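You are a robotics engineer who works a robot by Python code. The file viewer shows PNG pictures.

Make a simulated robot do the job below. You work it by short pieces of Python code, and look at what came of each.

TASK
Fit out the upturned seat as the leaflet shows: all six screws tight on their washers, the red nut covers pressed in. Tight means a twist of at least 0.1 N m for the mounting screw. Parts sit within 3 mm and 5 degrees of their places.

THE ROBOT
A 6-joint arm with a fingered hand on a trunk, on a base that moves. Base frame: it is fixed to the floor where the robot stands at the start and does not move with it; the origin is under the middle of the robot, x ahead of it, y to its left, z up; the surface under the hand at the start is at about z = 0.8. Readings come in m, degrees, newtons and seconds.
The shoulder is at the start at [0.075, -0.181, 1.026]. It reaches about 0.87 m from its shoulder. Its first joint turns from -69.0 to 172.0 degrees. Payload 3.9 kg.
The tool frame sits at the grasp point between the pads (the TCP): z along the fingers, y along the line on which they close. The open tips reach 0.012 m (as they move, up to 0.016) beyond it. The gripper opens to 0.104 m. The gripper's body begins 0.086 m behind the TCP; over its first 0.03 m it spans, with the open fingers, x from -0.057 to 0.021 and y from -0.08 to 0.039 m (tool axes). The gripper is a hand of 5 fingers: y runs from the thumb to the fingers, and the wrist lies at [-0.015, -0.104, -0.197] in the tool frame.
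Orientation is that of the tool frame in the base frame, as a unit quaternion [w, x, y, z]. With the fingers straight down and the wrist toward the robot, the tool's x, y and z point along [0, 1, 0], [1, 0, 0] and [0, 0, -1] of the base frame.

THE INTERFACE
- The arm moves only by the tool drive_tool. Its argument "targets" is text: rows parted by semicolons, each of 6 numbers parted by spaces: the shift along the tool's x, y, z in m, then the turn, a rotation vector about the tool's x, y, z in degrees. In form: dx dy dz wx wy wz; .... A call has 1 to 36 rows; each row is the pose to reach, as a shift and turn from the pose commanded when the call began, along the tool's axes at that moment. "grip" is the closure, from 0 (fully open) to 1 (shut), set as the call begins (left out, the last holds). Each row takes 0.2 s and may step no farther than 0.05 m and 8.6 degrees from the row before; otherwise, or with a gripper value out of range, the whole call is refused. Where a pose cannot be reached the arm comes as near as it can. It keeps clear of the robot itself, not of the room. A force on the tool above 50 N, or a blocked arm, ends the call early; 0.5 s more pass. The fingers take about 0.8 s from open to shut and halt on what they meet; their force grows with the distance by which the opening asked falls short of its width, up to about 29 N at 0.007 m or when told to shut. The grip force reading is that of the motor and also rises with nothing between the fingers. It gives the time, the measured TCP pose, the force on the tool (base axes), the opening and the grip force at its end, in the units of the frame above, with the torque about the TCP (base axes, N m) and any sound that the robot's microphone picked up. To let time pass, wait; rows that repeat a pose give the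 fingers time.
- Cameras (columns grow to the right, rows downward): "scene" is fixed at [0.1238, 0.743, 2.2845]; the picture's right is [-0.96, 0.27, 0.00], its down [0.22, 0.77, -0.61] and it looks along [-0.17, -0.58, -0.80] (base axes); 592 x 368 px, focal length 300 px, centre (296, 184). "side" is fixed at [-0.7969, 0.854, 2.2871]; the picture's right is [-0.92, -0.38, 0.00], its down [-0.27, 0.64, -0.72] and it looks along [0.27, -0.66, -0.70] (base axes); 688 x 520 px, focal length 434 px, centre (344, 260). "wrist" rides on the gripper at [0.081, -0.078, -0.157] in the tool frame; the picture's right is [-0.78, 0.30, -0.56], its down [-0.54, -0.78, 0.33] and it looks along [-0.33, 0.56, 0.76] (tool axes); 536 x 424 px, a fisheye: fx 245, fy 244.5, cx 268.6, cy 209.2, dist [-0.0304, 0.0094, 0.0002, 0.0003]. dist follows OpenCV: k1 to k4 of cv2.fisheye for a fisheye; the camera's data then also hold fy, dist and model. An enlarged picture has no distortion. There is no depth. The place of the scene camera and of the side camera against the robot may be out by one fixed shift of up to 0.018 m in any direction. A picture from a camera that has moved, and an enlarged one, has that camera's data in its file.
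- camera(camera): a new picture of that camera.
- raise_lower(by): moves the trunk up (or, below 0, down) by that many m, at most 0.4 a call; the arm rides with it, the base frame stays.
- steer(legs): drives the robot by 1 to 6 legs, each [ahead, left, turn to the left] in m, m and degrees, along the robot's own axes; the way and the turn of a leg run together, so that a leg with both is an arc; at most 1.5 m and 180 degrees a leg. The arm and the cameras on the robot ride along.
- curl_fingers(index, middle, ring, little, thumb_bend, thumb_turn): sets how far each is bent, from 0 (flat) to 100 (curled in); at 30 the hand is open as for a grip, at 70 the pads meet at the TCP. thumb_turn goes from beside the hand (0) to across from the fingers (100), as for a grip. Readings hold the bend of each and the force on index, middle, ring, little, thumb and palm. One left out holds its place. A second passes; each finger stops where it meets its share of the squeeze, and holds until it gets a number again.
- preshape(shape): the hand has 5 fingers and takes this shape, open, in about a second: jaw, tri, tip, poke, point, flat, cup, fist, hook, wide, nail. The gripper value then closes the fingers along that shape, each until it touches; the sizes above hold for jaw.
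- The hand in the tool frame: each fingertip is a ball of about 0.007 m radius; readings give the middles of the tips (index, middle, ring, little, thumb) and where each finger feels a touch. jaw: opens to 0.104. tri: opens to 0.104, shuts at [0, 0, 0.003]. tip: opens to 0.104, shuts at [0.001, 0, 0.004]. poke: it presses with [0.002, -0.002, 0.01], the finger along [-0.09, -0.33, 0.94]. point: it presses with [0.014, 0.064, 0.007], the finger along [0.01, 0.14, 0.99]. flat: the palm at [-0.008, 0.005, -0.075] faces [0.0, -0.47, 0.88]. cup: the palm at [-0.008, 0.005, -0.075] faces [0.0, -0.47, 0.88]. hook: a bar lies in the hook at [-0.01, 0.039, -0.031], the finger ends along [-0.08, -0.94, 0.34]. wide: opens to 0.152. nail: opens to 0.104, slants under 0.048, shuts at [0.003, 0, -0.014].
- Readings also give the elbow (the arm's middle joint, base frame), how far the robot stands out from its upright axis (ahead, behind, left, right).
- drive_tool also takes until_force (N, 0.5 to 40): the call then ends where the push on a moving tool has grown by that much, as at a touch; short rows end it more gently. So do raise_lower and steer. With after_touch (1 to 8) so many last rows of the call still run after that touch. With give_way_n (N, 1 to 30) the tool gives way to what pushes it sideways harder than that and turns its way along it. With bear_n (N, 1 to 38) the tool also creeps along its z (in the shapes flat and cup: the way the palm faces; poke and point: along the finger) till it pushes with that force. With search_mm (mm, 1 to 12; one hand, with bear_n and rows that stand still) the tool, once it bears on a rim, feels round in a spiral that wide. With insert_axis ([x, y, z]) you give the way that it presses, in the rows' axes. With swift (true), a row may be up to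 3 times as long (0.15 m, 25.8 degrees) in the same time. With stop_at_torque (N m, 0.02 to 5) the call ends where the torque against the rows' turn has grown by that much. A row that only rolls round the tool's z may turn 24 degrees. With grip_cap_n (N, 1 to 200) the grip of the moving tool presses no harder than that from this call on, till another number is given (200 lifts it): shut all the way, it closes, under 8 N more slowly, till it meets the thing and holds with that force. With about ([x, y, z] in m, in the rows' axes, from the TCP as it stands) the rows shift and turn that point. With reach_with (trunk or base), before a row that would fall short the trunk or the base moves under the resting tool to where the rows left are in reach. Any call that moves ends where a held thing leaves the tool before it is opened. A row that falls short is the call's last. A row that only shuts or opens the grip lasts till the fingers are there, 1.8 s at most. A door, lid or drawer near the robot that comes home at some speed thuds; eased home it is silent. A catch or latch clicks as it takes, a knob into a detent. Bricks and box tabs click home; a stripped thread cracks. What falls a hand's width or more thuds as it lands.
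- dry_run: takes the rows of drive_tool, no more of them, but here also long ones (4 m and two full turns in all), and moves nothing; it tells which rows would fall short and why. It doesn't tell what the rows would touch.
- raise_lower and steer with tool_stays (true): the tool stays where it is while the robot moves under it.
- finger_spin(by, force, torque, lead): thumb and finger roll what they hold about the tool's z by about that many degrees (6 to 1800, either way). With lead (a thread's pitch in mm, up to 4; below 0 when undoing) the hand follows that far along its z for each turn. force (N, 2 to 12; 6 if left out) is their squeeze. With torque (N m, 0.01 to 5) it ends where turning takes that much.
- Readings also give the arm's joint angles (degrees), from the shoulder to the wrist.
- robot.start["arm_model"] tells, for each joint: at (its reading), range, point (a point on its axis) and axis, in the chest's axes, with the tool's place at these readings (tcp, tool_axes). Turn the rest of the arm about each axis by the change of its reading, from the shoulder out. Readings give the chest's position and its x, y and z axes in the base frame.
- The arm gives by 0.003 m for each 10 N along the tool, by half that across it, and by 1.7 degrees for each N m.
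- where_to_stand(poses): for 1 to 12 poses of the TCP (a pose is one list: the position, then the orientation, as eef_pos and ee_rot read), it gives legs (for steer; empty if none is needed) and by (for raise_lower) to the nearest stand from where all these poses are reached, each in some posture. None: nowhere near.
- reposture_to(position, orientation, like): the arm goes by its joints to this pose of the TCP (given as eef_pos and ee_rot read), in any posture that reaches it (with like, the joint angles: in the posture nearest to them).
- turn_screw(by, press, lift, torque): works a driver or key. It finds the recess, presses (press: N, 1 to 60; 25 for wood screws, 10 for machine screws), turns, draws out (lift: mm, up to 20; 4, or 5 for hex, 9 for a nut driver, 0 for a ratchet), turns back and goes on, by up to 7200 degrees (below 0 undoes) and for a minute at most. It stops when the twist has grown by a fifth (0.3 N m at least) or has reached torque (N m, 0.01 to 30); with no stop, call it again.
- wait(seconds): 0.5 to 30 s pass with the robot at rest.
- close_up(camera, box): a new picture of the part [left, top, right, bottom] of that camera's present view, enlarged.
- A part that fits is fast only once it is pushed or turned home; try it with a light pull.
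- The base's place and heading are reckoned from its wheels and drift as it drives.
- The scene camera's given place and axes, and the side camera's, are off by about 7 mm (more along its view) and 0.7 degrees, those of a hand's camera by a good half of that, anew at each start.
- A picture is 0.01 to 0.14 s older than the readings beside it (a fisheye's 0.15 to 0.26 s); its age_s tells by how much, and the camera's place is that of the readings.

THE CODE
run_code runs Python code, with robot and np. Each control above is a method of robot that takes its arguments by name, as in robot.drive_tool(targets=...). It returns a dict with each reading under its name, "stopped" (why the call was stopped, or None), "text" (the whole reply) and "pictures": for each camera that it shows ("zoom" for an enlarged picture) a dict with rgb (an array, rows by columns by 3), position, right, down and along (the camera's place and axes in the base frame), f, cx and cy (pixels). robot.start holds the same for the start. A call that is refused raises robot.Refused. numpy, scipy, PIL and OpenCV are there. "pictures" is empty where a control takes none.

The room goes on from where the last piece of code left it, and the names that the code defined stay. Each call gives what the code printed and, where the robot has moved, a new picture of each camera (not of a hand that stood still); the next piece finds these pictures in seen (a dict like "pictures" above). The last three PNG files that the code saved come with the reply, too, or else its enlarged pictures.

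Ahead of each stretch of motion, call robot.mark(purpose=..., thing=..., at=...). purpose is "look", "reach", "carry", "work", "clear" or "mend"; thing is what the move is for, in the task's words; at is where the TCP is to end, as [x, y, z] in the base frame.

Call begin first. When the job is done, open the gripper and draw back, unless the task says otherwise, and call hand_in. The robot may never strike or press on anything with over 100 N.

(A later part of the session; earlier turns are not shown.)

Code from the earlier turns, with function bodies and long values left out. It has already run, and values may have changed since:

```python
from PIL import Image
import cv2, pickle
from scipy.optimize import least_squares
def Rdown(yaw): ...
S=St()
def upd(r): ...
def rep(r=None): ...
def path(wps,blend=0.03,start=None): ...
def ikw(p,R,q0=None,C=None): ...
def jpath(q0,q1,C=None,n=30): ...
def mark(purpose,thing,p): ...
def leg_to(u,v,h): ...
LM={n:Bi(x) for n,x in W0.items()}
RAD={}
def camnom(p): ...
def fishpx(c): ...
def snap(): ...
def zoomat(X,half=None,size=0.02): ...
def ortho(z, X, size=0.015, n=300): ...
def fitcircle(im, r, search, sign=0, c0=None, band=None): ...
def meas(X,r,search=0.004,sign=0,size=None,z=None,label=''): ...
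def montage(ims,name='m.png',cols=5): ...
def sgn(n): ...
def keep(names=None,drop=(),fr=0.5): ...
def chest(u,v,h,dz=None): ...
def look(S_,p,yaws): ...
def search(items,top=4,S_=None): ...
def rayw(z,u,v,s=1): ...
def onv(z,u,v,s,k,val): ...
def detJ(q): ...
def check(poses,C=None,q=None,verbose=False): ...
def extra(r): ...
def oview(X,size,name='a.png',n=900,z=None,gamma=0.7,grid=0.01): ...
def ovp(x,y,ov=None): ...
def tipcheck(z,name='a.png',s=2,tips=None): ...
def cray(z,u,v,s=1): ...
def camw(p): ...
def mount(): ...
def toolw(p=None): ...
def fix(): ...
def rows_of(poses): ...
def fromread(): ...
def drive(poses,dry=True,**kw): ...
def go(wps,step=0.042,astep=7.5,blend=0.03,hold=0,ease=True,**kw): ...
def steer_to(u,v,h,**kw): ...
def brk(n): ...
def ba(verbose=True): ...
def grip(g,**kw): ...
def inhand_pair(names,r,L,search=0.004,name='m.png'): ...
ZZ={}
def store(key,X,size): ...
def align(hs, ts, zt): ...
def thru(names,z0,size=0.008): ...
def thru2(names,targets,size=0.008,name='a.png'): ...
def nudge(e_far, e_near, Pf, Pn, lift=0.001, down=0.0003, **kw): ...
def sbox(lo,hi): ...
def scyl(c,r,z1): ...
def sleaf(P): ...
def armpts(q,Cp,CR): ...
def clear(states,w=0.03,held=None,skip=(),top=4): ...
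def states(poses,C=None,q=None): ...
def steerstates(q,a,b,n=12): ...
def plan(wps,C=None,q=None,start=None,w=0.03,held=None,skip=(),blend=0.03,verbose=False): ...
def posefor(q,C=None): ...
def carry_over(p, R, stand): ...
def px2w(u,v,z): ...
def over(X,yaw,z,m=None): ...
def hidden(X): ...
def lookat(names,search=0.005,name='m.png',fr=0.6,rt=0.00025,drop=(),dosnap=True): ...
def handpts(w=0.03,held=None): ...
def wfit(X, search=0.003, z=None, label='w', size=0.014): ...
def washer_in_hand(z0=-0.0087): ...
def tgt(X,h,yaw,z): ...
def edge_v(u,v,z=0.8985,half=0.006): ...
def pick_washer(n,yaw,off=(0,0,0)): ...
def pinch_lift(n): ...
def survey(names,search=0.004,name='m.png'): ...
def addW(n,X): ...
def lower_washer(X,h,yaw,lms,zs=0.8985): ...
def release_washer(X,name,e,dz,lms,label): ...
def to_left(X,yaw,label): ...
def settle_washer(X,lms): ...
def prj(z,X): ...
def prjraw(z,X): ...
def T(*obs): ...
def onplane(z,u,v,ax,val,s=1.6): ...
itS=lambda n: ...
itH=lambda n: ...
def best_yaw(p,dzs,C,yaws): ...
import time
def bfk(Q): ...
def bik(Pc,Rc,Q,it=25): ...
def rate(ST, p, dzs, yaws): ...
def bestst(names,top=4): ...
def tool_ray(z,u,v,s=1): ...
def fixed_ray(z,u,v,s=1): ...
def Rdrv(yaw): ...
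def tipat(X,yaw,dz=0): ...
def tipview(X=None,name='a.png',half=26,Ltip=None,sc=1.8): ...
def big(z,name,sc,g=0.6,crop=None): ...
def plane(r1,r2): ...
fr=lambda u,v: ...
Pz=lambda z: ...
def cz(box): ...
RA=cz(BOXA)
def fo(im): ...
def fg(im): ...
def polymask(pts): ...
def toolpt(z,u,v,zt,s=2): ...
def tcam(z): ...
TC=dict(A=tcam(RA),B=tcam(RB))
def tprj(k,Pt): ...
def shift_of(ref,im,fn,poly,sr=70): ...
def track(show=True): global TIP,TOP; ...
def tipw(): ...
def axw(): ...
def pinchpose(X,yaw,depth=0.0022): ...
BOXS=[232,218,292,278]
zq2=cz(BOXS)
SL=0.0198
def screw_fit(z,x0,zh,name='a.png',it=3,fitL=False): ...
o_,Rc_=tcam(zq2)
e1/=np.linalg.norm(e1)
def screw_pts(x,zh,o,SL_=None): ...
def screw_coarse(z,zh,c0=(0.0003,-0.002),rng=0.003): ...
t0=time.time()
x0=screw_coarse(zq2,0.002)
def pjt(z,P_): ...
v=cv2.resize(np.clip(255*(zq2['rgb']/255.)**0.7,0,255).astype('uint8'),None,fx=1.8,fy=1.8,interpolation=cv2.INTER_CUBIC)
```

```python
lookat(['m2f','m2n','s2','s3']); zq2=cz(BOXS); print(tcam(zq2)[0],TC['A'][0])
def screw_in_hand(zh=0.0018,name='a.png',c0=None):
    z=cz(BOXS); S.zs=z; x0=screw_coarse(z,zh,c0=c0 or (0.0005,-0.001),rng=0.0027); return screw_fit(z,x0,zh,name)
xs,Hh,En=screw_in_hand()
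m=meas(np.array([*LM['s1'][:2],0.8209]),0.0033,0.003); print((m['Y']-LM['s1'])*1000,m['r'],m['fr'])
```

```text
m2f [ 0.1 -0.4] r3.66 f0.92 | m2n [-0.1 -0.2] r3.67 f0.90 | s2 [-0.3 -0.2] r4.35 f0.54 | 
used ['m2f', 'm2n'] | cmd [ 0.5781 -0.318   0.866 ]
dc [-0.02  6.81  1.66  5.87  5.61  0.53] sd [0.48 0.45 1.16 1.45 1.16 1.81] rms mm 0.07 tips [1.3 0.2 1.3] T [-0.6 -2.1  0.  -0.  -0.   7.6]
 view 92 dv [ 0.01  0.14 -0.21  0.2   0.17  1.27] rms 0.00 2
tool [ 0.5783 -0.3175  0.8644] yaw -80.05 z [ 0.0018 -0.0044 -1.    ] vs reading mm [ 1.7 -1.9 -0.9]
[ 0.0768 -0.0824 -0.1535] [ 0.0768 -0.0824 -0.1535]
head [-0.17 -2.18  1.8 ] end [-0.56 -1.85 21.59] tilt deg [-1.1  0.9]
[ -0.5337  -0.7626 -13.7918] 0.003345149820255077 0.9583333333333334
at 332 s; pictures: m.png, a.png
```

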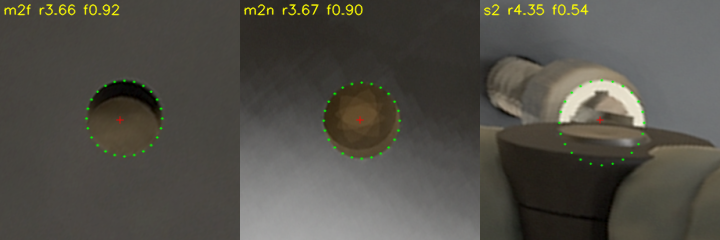

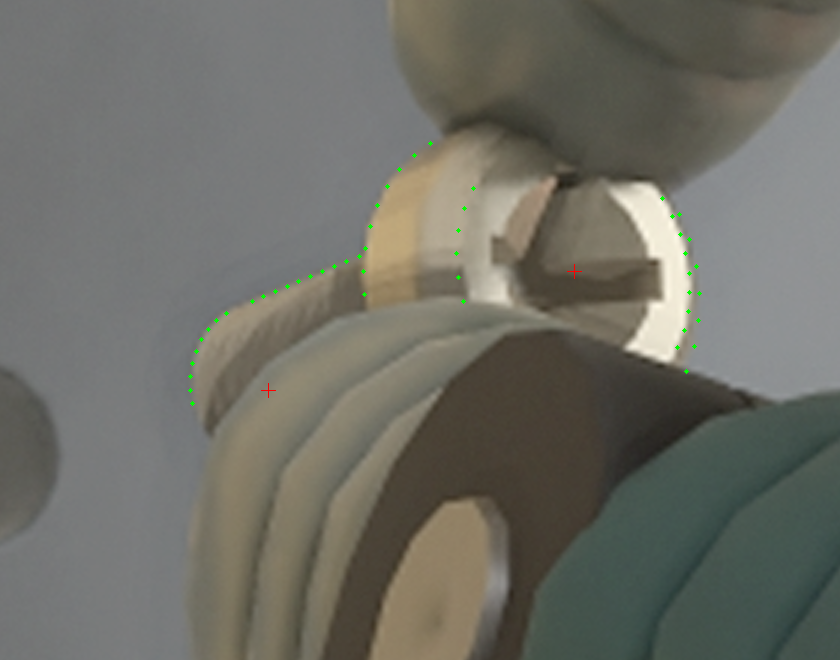

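```python
HS=[((0,-0.002,0.012),0.006),((0,-0.002,0.02),0.003)]
END=np.array([-0.00005,-0.0023,0.0216])
def endat(X,yaw,dz=0): R=Rdown(yaw); return np.array(X)+[0,0,dz]-R@END,R
ywF=12; XW=LM['WRf'].copy(); print(XW,LM['BR_far'])
hov=endat(XW,ywF,0.014)
wps=[(S.pw+[0.03,0.02,0.09],-70),((0.70,-0.15,0.995),-35),((0.81,0.02,0.99),5),(hov[0]+[0,0,0.02],ywF),hov]; print(plan(wps,w=0.006,held=HS,blend=0.04))
```

```text
[0.8515 0.0424 0.9003] [0.8519 0.0427 0.8939]
n 16 margin 23 err 0.0001 elbow_z 1.06 maxdq 13 det -36..-11 q [ 47.  10.   0.  49.   8. -59.  -2.]
    seat 0.019(held@15), driver 0.020(hand6@13), tubeR 0.039(held@11), table 0.044(held@0)
at 332 s; pictures: none, as the robot has not moved
```

```python
mark('carry','first screw',endat(XW,ywF,-0.006)[0])
go(wps,blend=0.04,hold=2)
lookat(['WRf','WRn','MR_far','MR_near','ML_far','ML_near'],search=0.006)
xs,Hh,En=screw_in_hand(0.0015)
print('end-washer',(S.pw+S.Rw@En-LM['WRf'])*1000)
```

```text
t 335.7 stopped: stopped in row 17: the held thing left the tool; the commanded pose is now the measured one | tcp [0.85   0.0404 0.9519] yaw 11.8 z [-0.012  0.002 -1.   ] F [-0.5, -0.5, -0.2] T [0.02, 0.02, -0.01] w 0.0 gf 4.8 ff [0.0, 0.0, 0.0, 0.0, 0.0, 0.1] q [ 46.  10.   0.  55.   8. -65.  -1.] 
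   > stopped in row 17: the held thing left the tool; the commanded pose is now the measured one
WRf [2.6 0.3] r8.94 f0.78 | WRn [3.2 0.2] r9.03 f0.75 | MR_far [2.6 0.2] r3.58 f1.00 | ML_far [ 2.5 -0. ] r3.56 f0.93 | 
used ['WRf', 'WRn', 'MR_far', 'ML_far'] | cmd [0.85   0.0404 0.9519]
dc [-0.08  6.69  1.39  5.53  5.79  0.97] sd [0.48 0.43 1.11 1.39 1.13 1.72] rms mm 0.07 tips [1.2 0.2 1.4] T [-1.3 -2.4  0.  -0.  -0.   8.1]
 view 93 dv [-1.49  0.08  1.07 -1.14  2.21 -1.78] rms 0.04 4
tool [0.8506 0.042  0.9517] yaw 11.61 z [-0.0115  0.0015 -0.9999] vs reading mm [ 1.3  1.5 -0.3]
head [-0.69 -0.81  1.5 ] end [-2.53  2.86 20.87] tilt deg [-5.4 10.8]
end-washer [ 1.9807 -2.2467 30.3438]
at 336 s; pictures: scene, wrist, side, m.png, a.png
```

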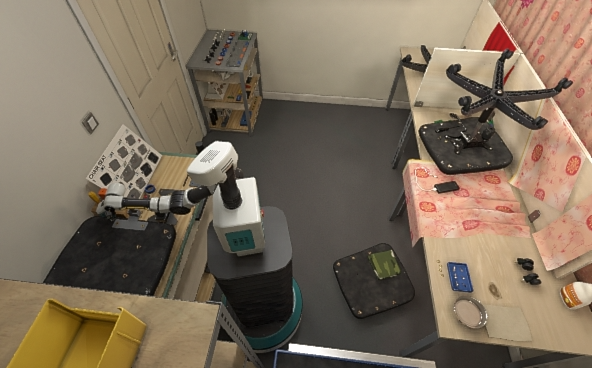

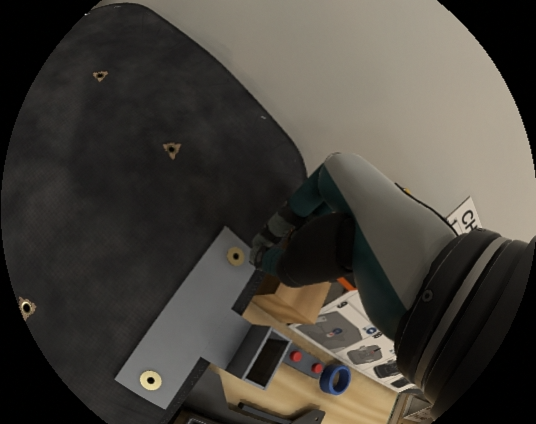

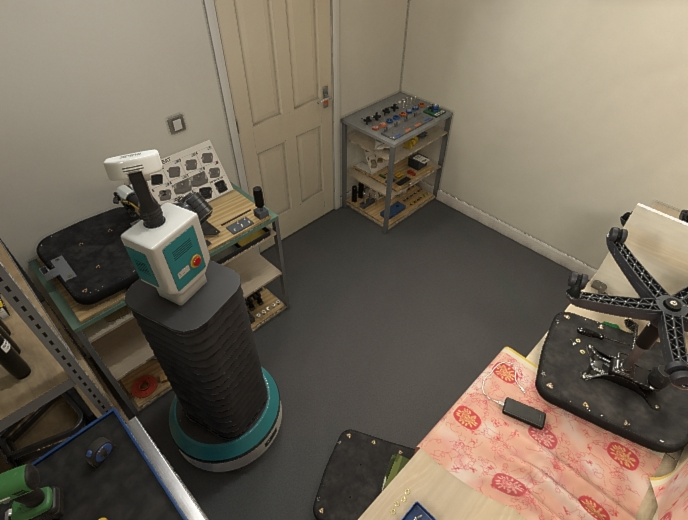

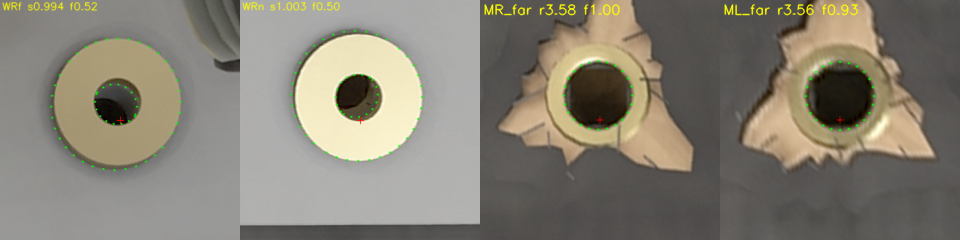

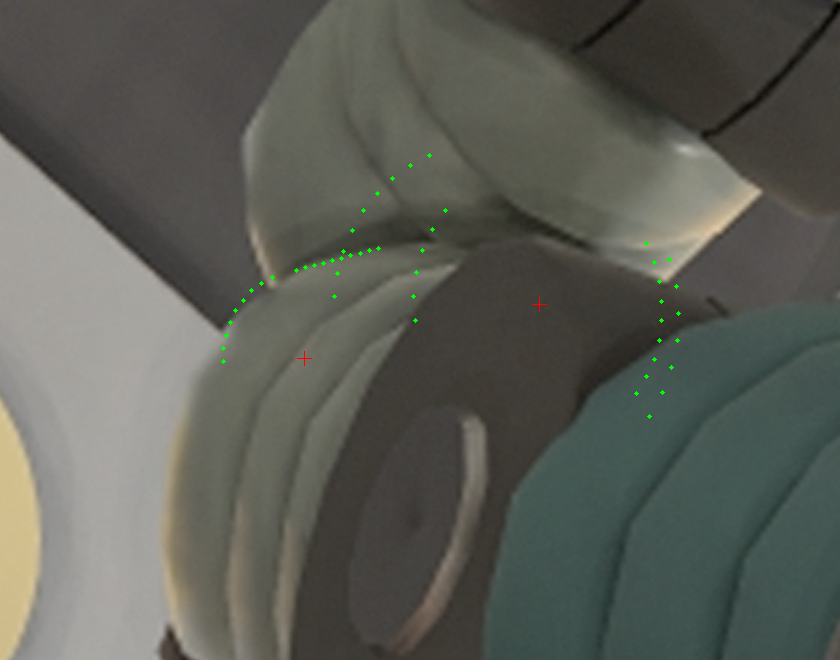

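```python
print(S.r['text'])
big(robot.close_up(camera='scene',box=[70,180,190,260])['pictures']['zoom'],'a.png',2.2)
big(robot.close_up(camera='wrist',box=[170,230,400,424])['pictures']['zoom'],'b.png',2,0.7)
big(robot.close_up(camera='side',box=[30,190,180,310])['pictures']['zoom'],'c.png',1.8)
```

```text
clock: 335.7
eef_pos: [0.8023, -0.2859, 0.9519]
ee_rot: [-0.006, 0.77, 0.638, -0.002]
force: [-0.5, -0.5, -0.2]
wrist_torque: [0.02, 0.02, -0.01]
grip_width: 0.0
grip_force: 4.8
shape: tip
bend: [69.0, 93.0, 95.0, 96.0, 70.0, 100.0]
finger forces: [0.0, 0.0, 0.0, 0.0, 0.0, 0.1]
fingertips: [[0.0021, 0.0044, 0.0042], [-0.0075, -0.004, -0.0478], [-0.0254, -0.007, -0.0558], [-0.0356, -0.0087, -0.0627], [0.0004, -0.0085, 0.004]]
joint angles: [45.8, 10.4, 0.0, 55.0, 8.0, -64.6, -1.0]
elbow: [0.4126, -0.1494, 1.1263]
joints allow a turn about the tool's z of: [60.0, -40.0]
trunk travel left (down, up): [-0.433, 0.024]
robot x, y, heading: [0.1737, 0.114, -5.7]
stands out: [0.706, 0.312, 0.287, 0.399]
chest position: [0.1478, 0.1144, 1.3319]
chest axes: [[0.995, -0.0998, -0.0034], [0.0998, 0.995, 0.0026], [0.0031, -0.0029, 1.0]]
stopped in row 17: the held thing left the tool; the commanded pose is now the measured one
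at 336 s; pictures: a.png, b.png, c.png
```

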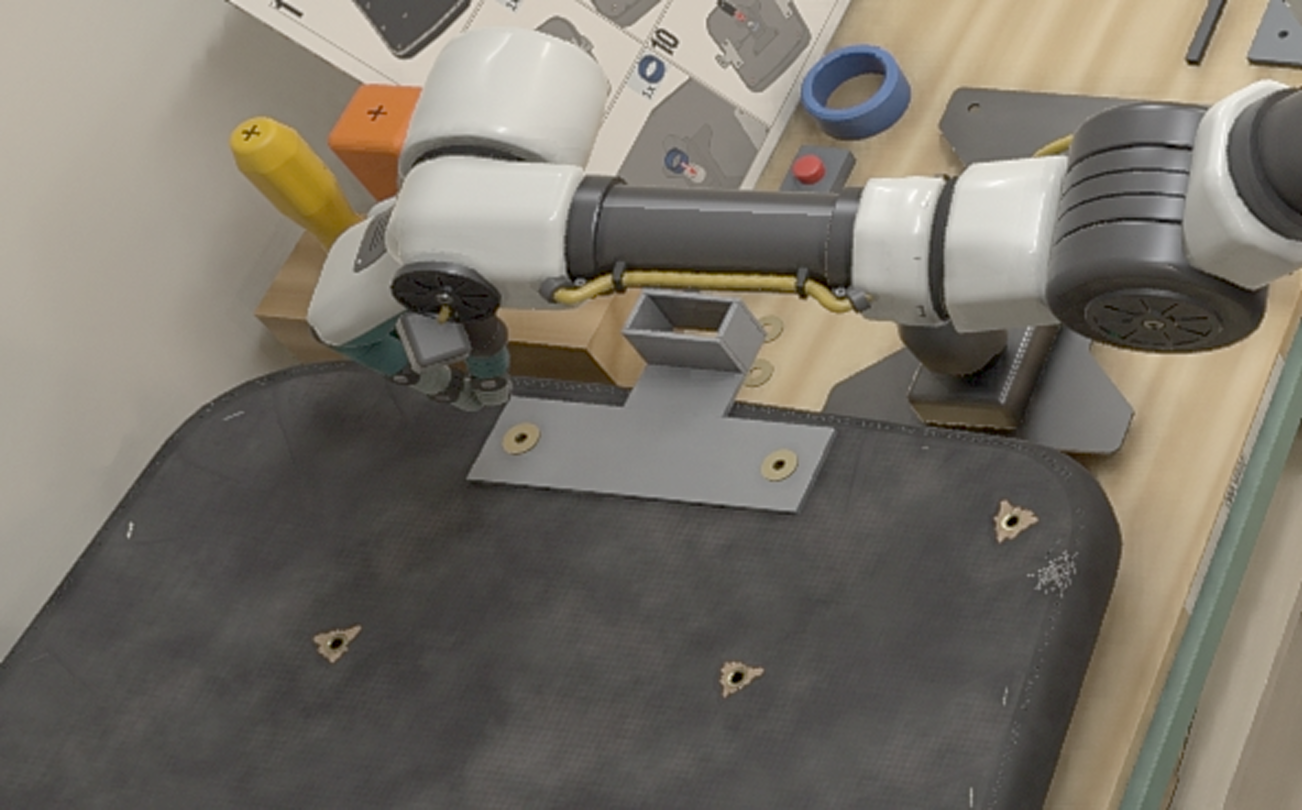

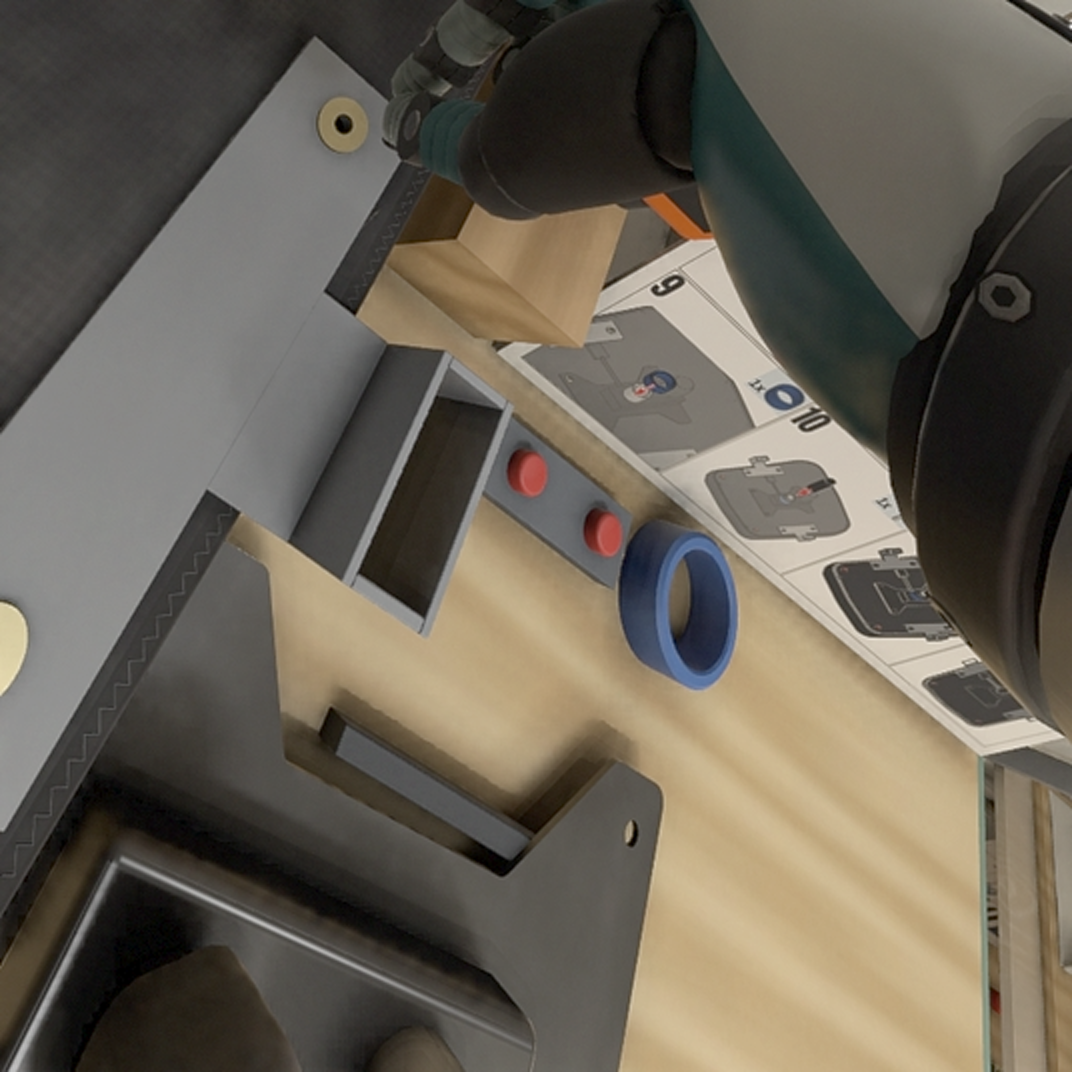

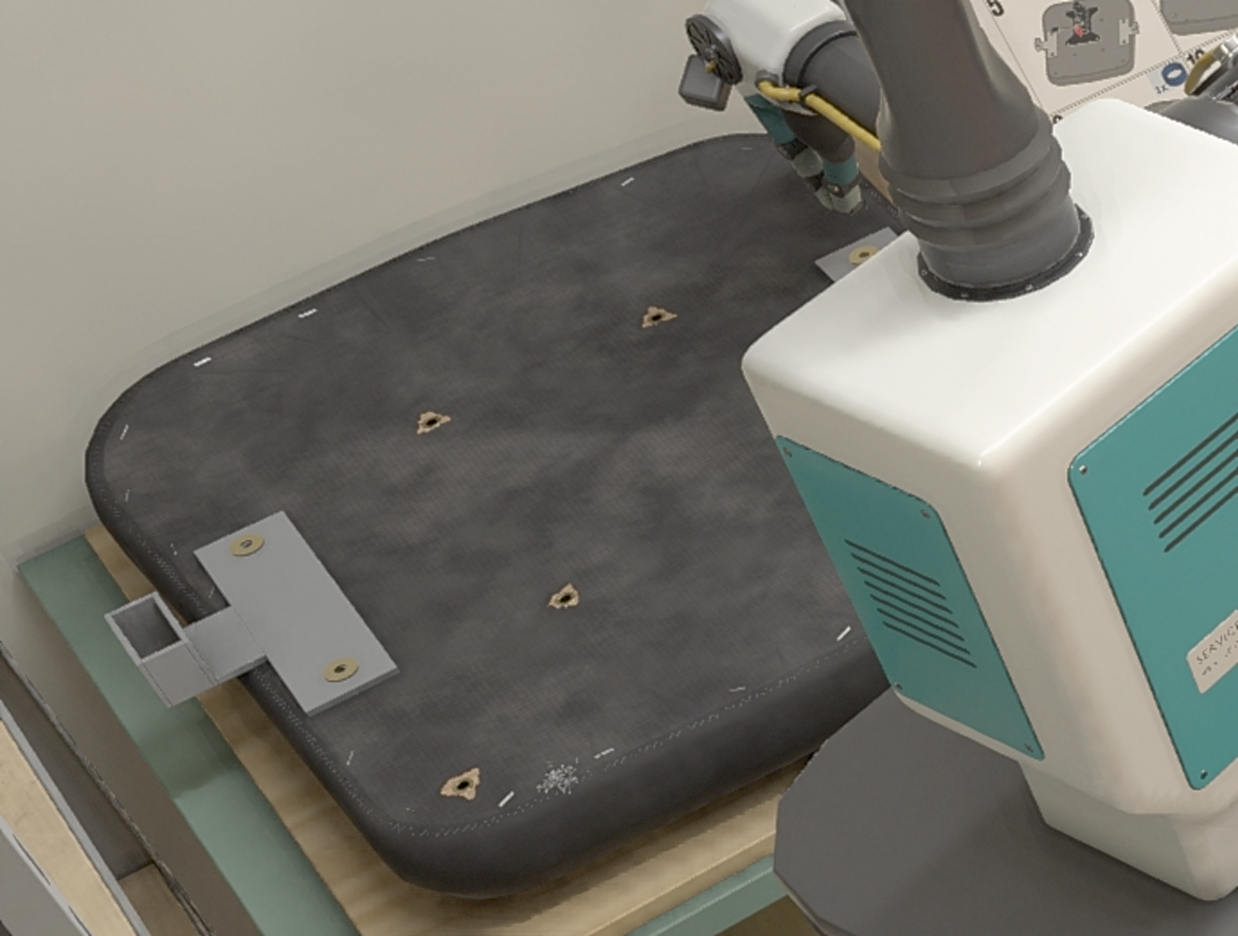

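```python
big(robot.close_up(camera='wrist',box=[195,250,315,370])['pictures']['zoom'],'a.png',2,0.6)
big(robot.close_up(camera='wrist',box=[130,320,260,424])['pictures']['zoom'],'b.png',2,0.6)
big(robot.close_up(camera='scene',box=[120,150,230,240])['pictures']['zoom'],'c.png',2.2)
```

```text
at 336 s; pictures: a.png, b.png, c.png
```

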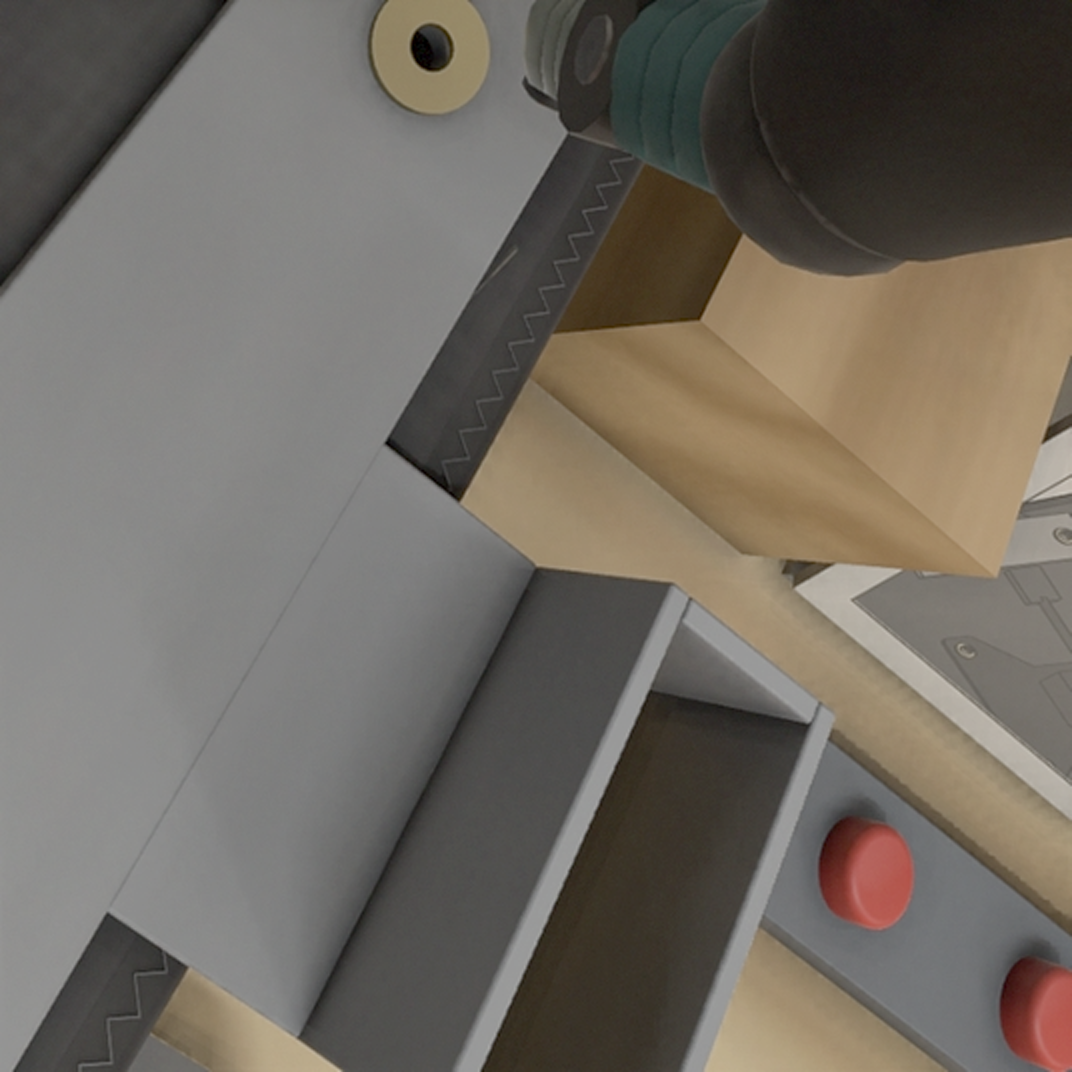

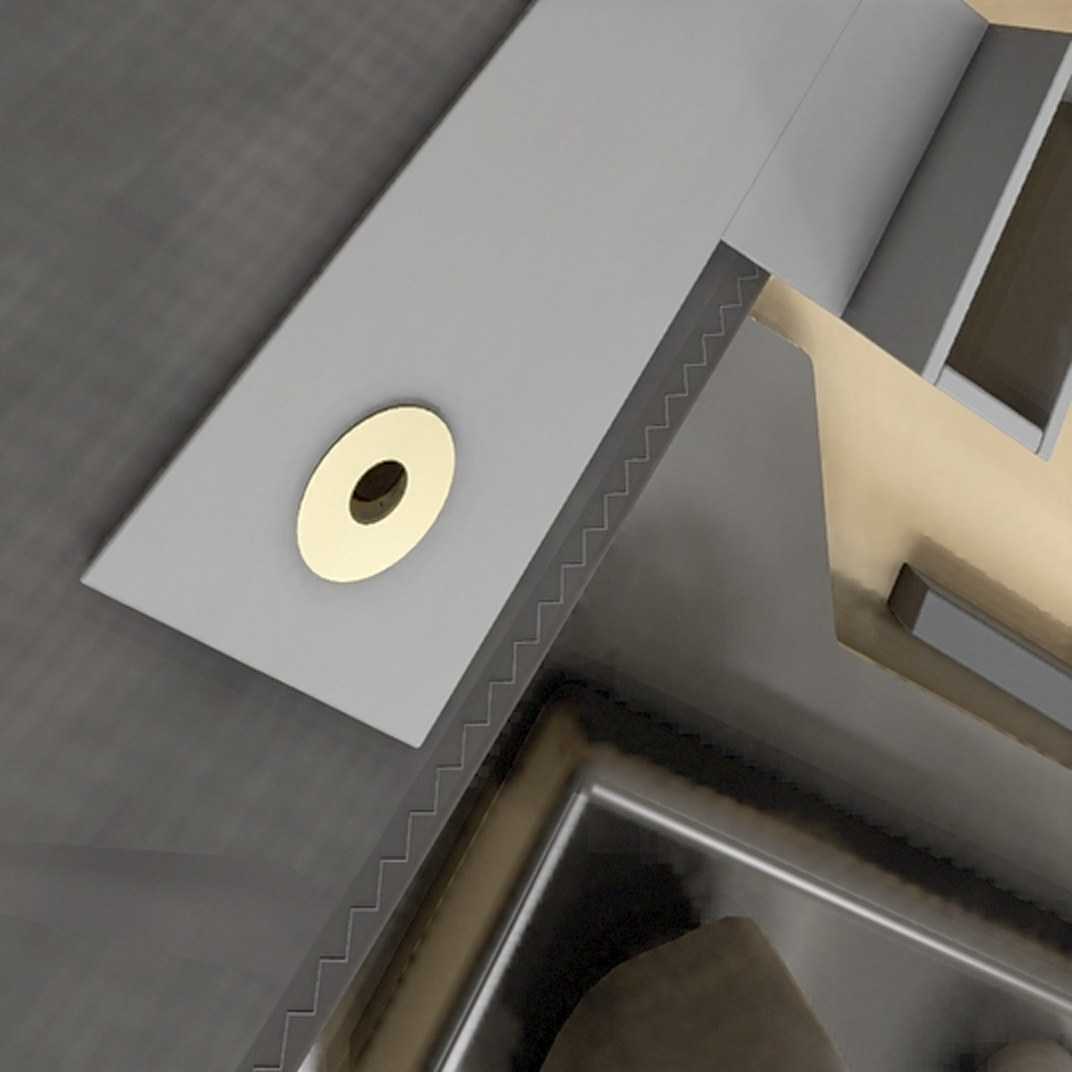

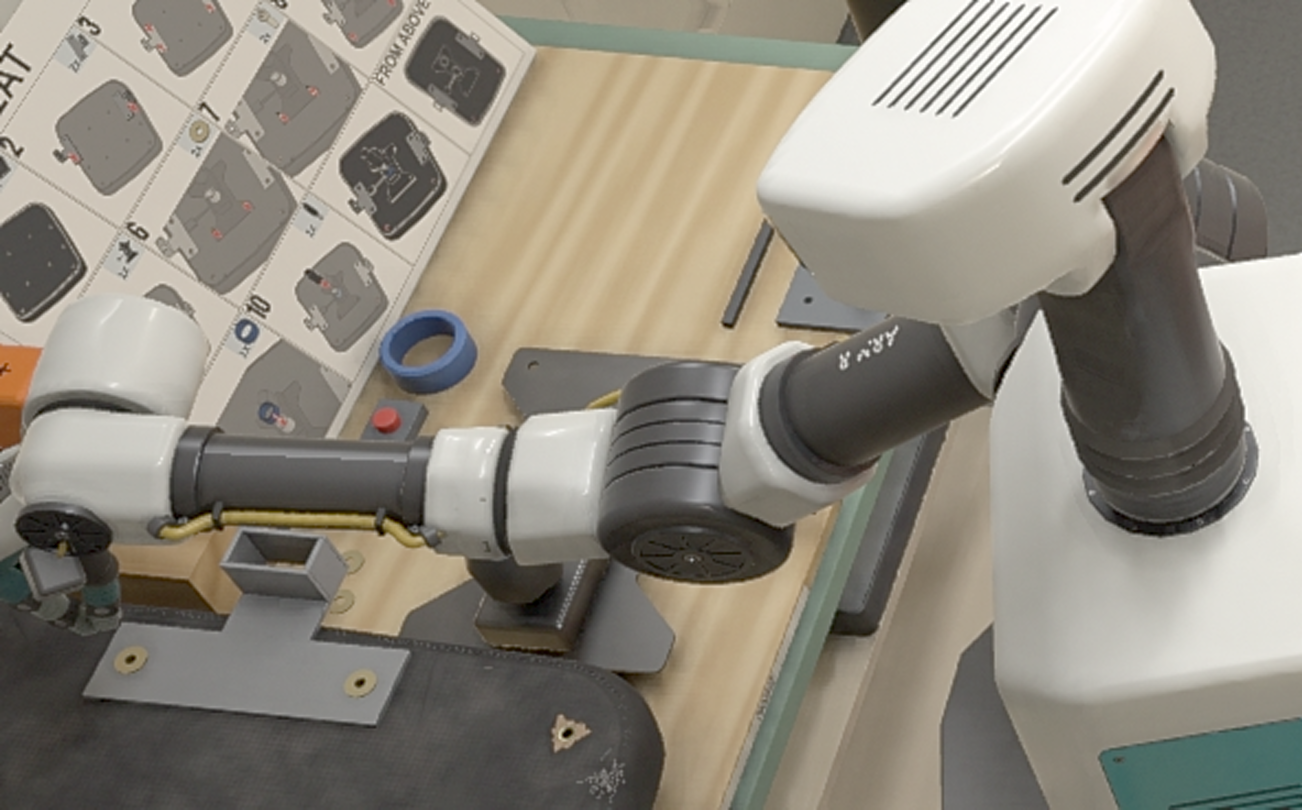

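```python
pl=np.array([0.79,-0.15,1.0])
wps=[(S.pw+[-0.03,-0.005,0.045],5),((0.785,-0.06,1.0),-20),(pl,-45)]; print(plan(wps,w=0.012,blend=0.03))
mark('mend','dropped screw',pl); go(wps,hold=2,grip=0.76)
lookat(['WRf','WRn','w5','w6','MR_far'],search=0.006)
oview(np.array([0.83,-0.04,0.8165]),0.13,'a.png',1000,z=zoomat(np.array([0.83,-0.04,0.8165]),size=0.11),grid=0.02)
```

```text
n 10 margin 31 err 0.0001 elbow_z 1.08 maxdq 12 det -37..-32 q [ 36.  23.   0.  70.  -9. -84.  51.]
    driver 0.023(hand6@0), tubeR 0.051(tip@0), seat 0.061(tip@0), block 0.088(tip@0)
t 339.3 stopped: None | tcp [ 0.789  -0.1501  1.0022] yaw -45.0 z [-0.001 -0.006 -1.   ] F [0.0, 0.0, 0.1] T [-0.02, -0.01, -0.01] w 0.0232 gf 0.0 ff [0.0, 0.0, 0.0, 0.0, 0.0, 0.0] q [ 36.  23.   0.  72. -10. -86.  50.] 
   > mean force: [-0.06, -0.07, -0.02]
WRf [1.  1.9] r9.02 f0.72 | WRn [0.5 1.1] r9.05 f0.78 | w5 [0.4 1.2] r8.97 f1.00 | w6 [0.3 1.4] r8.99 f1.00 | 
used ['WRf', 'WRn', 'w5', 'w6'] | cmd [ 0.79 -0.15  1.  ]
dc [-0.05  6.65  1.36  5.34  5.66  0.91] sd [0.48 0.43 1.11 1.37 1.13 1.7 ] rms mm 0.07 tips [1.2 0.2 1.4] T [-1.4 -2.2  0.  -0.  -0.   7.6]
 view 94 dv [-0.95 -0.16 -0.32 -4.3  -0.56 -3.04] rms 0.09 4
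tool [ 0.7893 -0.1508  1.0017] yaw -45.17 z [ 0.0032 -0.0095 -1.    ] vs reading mm [ 0.4 -0.7 -0.5]
at 339 s; pictures: scene, wrist, side, m.png, a.png
```

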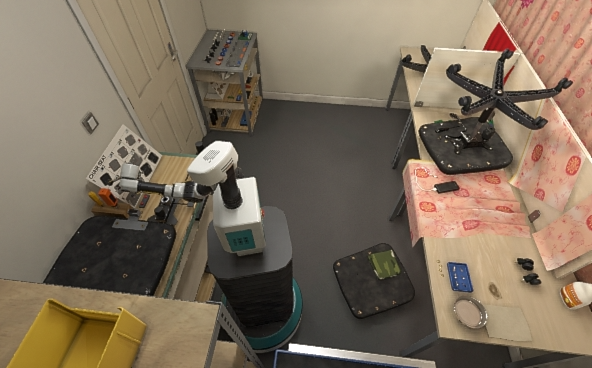

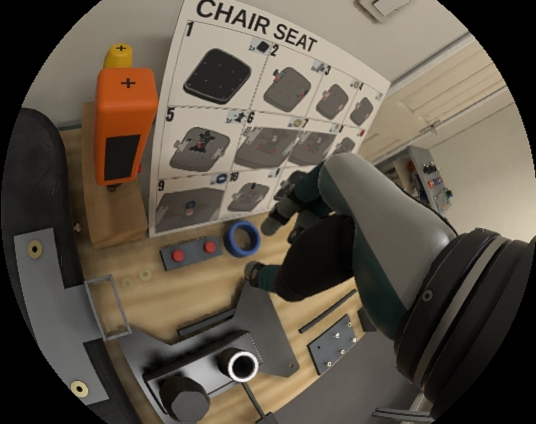

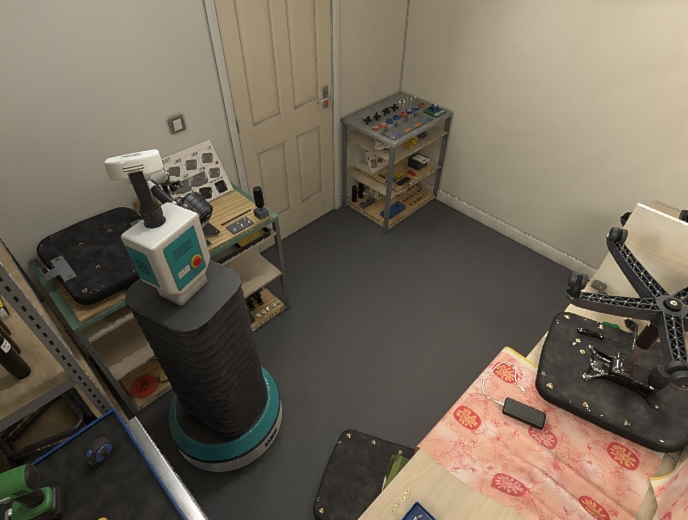

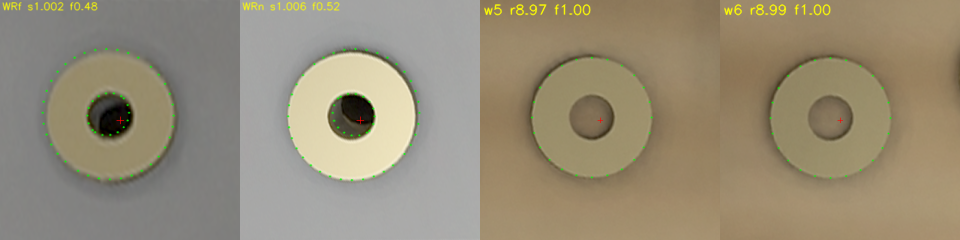

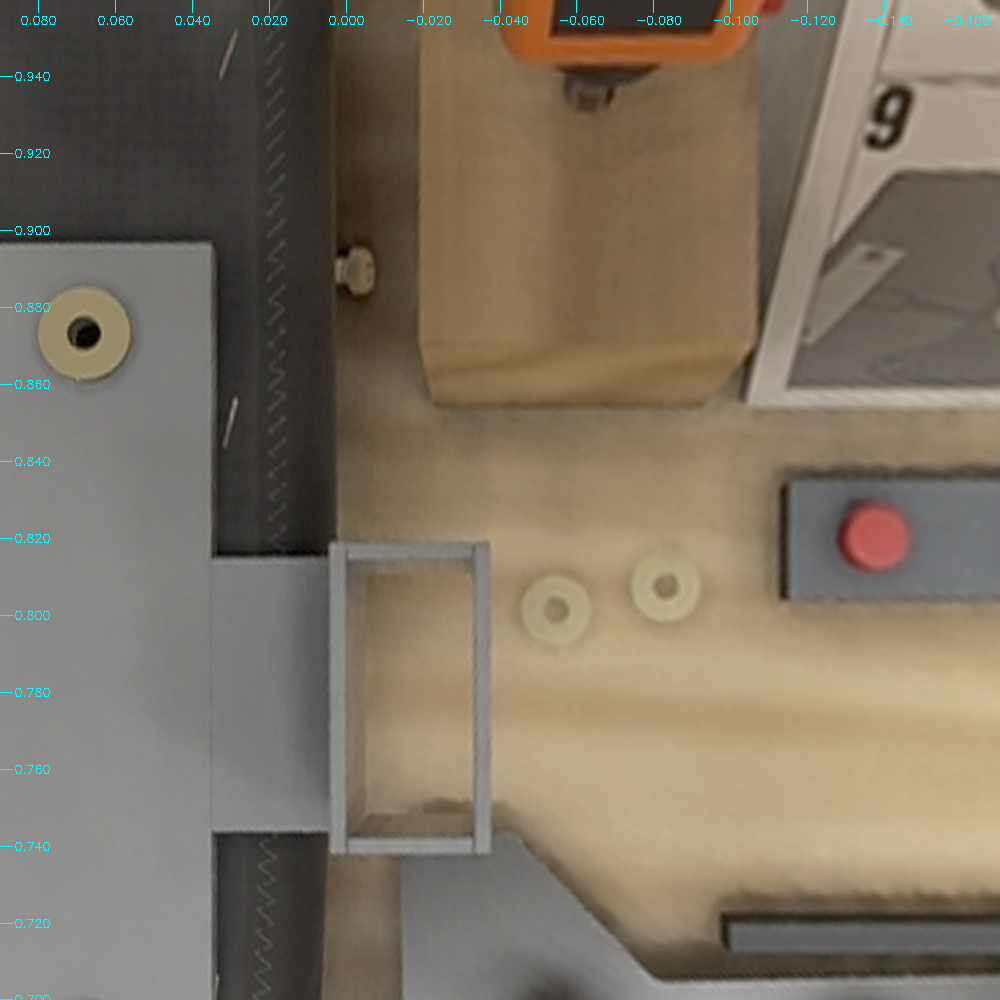

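```python
ZZ['lost']=[zoomat(np.array([0.888,0.0,0.82]),half=14)]; oview(np.array([0.888,0.0,0.82]),0.03,'b.png',700,z=ZZ['lost'][0],grid=0.005,gamma=0.5)
NB=np.array([0.0028,-0.0020,-0.0142])   # where the nail pinch closes, ball centres
def pinchpose(X,yaw,depth=0.0032): R=Rdown(yaw); return np.array(X)-[0,0,depth]-R@NB,R
yw2=-70; hov=pinchpose(LM['s2'],yw2,-0.022)
wps=[((0.66,-0.30,0.96),-65),(hov[0]+[0.005,0.003,0.03],yw2),hov]; print(plan(wps+[pinchpose(LM['s2'],yw2)],w=0.012))
mark('reach','second screw',pinchpose(LM['s2'],yw2)[0])
r=upd(robot.preshape(shape='nail'))
go(wps,hold=2,grip=0.79); print(S.r['fingertips'])
lookat(['s2','s3','s4','s5','s6','m2f','m2n'],search=0.005)
```

```text
n 11 margin 25 err 0.0001 elbow_z 1.09 maxdq 8 det -35..-14 q [-12.  47.   0.  77.  10. -65.  93.]
    table -0.008(tip@10), liftbase 0.052(hand6@10), lift 0.054(hand6@9), sock 0.095(tip@2)
t 343.6 stopped: None | tcp [ 0.576  -0.3634  0.8398] yaw -69.8 z [ 0.003  0.01  -1.   ] F [0.2, 0.7, -0.8] T [-0.02, 0.0, 0.02] w 0.0224 gf 0.0 ff [0.0, 0.0, 0.0, 0.1, 0.0, 0.1] q [-17.  52.   0.  84.  14. -68.  96.] 
   > mean force: [0.15, 0.08, -0.32]
[[0.0029, 0.0184, -0.0142], [-0.0086, -0.0038, -0.0469], [-0.0246, -0.0074, -0.0545], [-0.0369, -0.0077, -0.0621], [0.0019, -0.0185, -0.0149]]
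s4 [0.5 0.9] r4.34 f1.00 | m2f [0.9 1. ] r3.64 f0.97 | m2n [0.5 0.9] r3.67 f0.93 | 
used ['s4', 'm2f', 'm2n'] | cmd [ 0.5768 -0.365   0.8426]
dc [-0.06  6.65  1.39  5.31  5.77  0.91] sd [0.48 0.43 1.11 1.36 1.11 1.69] rms mm 0.07 tips [1.2 0.2 1.3] T [-1.4 -2.3  0.  -0.  -0.   7.7]
 view 95 dv [-0.14 -0.55 -0.17 -1.37  2.01  0.07] rms 0.01 3
tool [ 0.5766 -0.3656  0.8394] yaw -69.78 z [ 0.003   0.0101 -0.9999] vs reading mm [ 0.6 -2.  -0.4]
at 344 s; pictures: scene, wrist, side, b.png, m.png
```

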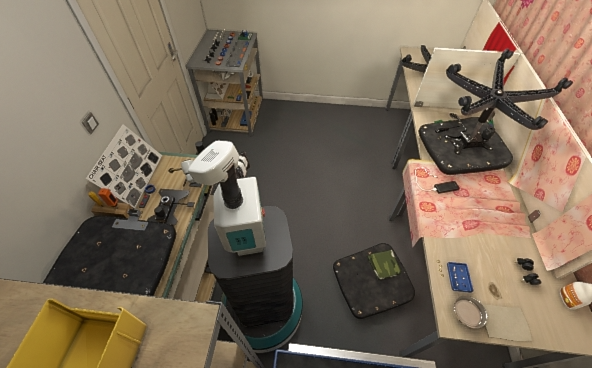

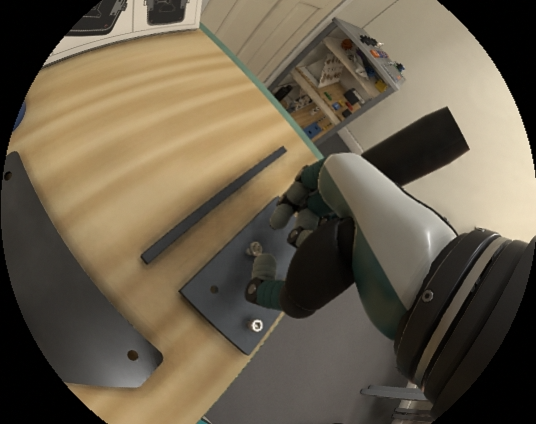

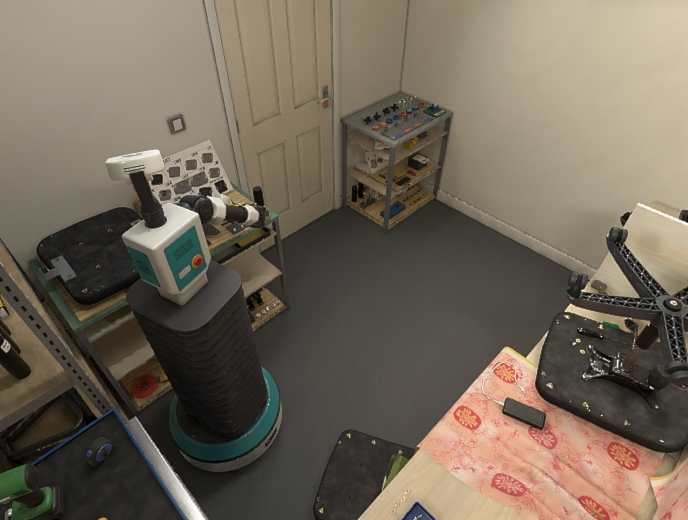

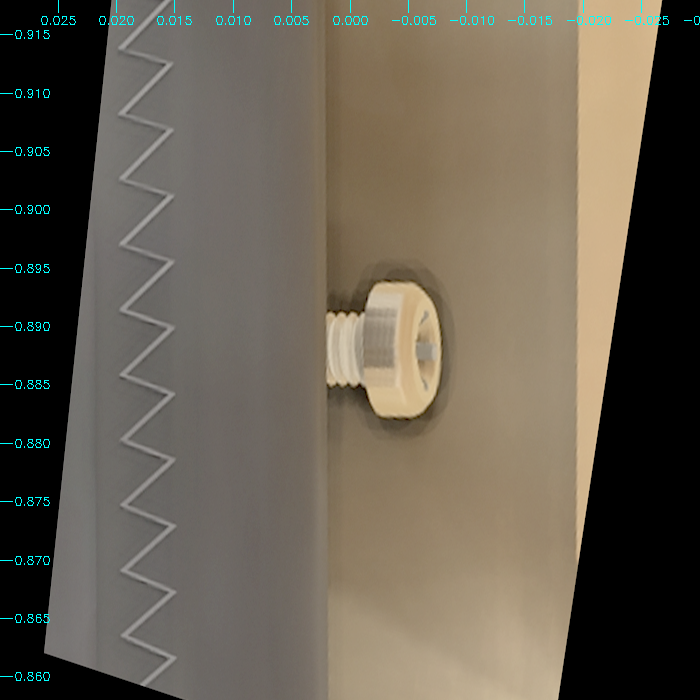

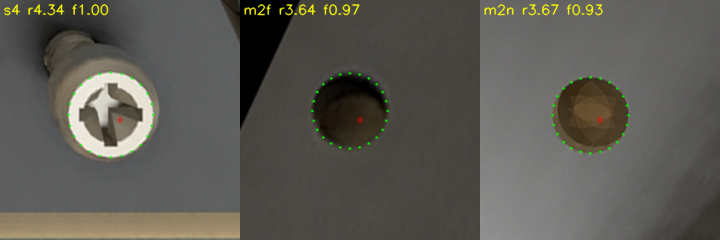

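```python
def at_screw(n,yaw,lms,depth=0.0034):
    m=meas(LM[n],0.0043,0.003); X=m['Y'].copy() if m['fr']>0.6 else LM[n].copy(); print('screw',(X-LM[n])*1000,m['fr'])
    go([pinchpose(X,yaw,depth)],step=0.015,hold=2)
    lookat(lms); m=meas(X,0.0043,0.003); hd=S.Rw.T@(m['Y']-S.pw); print('head in tool',hd*1000,m['fr'],'want',(NB-[0,0,depth])*1000); return m['Y']
RAD.pop('s2'); X=at_screw('s2',yw2,['s4','m2f','m2n'])
BOXN=[238,214,298,274]; big(cz(BOXN),'a.png',1.5,0.7)
```

```text
screw [0.0693 0.0858 0.    ] 0.75
t 344.9 stopped: None | tcp [ 0.576  -0.3628  0.8191] yaw -69.8 z [-0.006 -0.    -1.   ] F [-0.3, -0.3, -0.6] T [-0.02, 0.01, -0.01] w 0.0224 gf 0.0 ff [0.0, 0.0, 0.0, 0.0, 0.0, 0.0] q [-13.  47.   0.  79.  10. -67.  93.] 
   > mean force: [0.17, -0.2, -0.17]
s4 [-0.8  1.1] r4.33 f1.00 | m2n [-1.1  1.1] r3.66 f0.96 | 
used ['s4', 'm2n'] | cmd [ 0.5769 -0.3649  0.8172]
dc [-0.07  6.63  1.45  5.16  5.86  1.11] sd [0.48 0.43 1.1  1.35 1.1  1.68] rms mm 0.07 tips [1.3 0.2 1.4] T [-1.2 -2.4  0.  -0.  -0.   7.7]
 view 96 dv [ 0.83 -0.81  0.2  -1.38 -0.41 -1.36] rms 0.01 2
tool [ 0.5771 -0.365   0.8186] yaw -69.85 z [-0.0037 -0.001  -1.    ] vs reading mm [ 0.9 -2.  -0.5]
head in tool [  2.4236  -2.003  -16.135 ] 0.7361111111111112 want [  2.8  -2.  -17.6]
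at 345 s; pictures: scene, wrist, side, m.png, a.png
```

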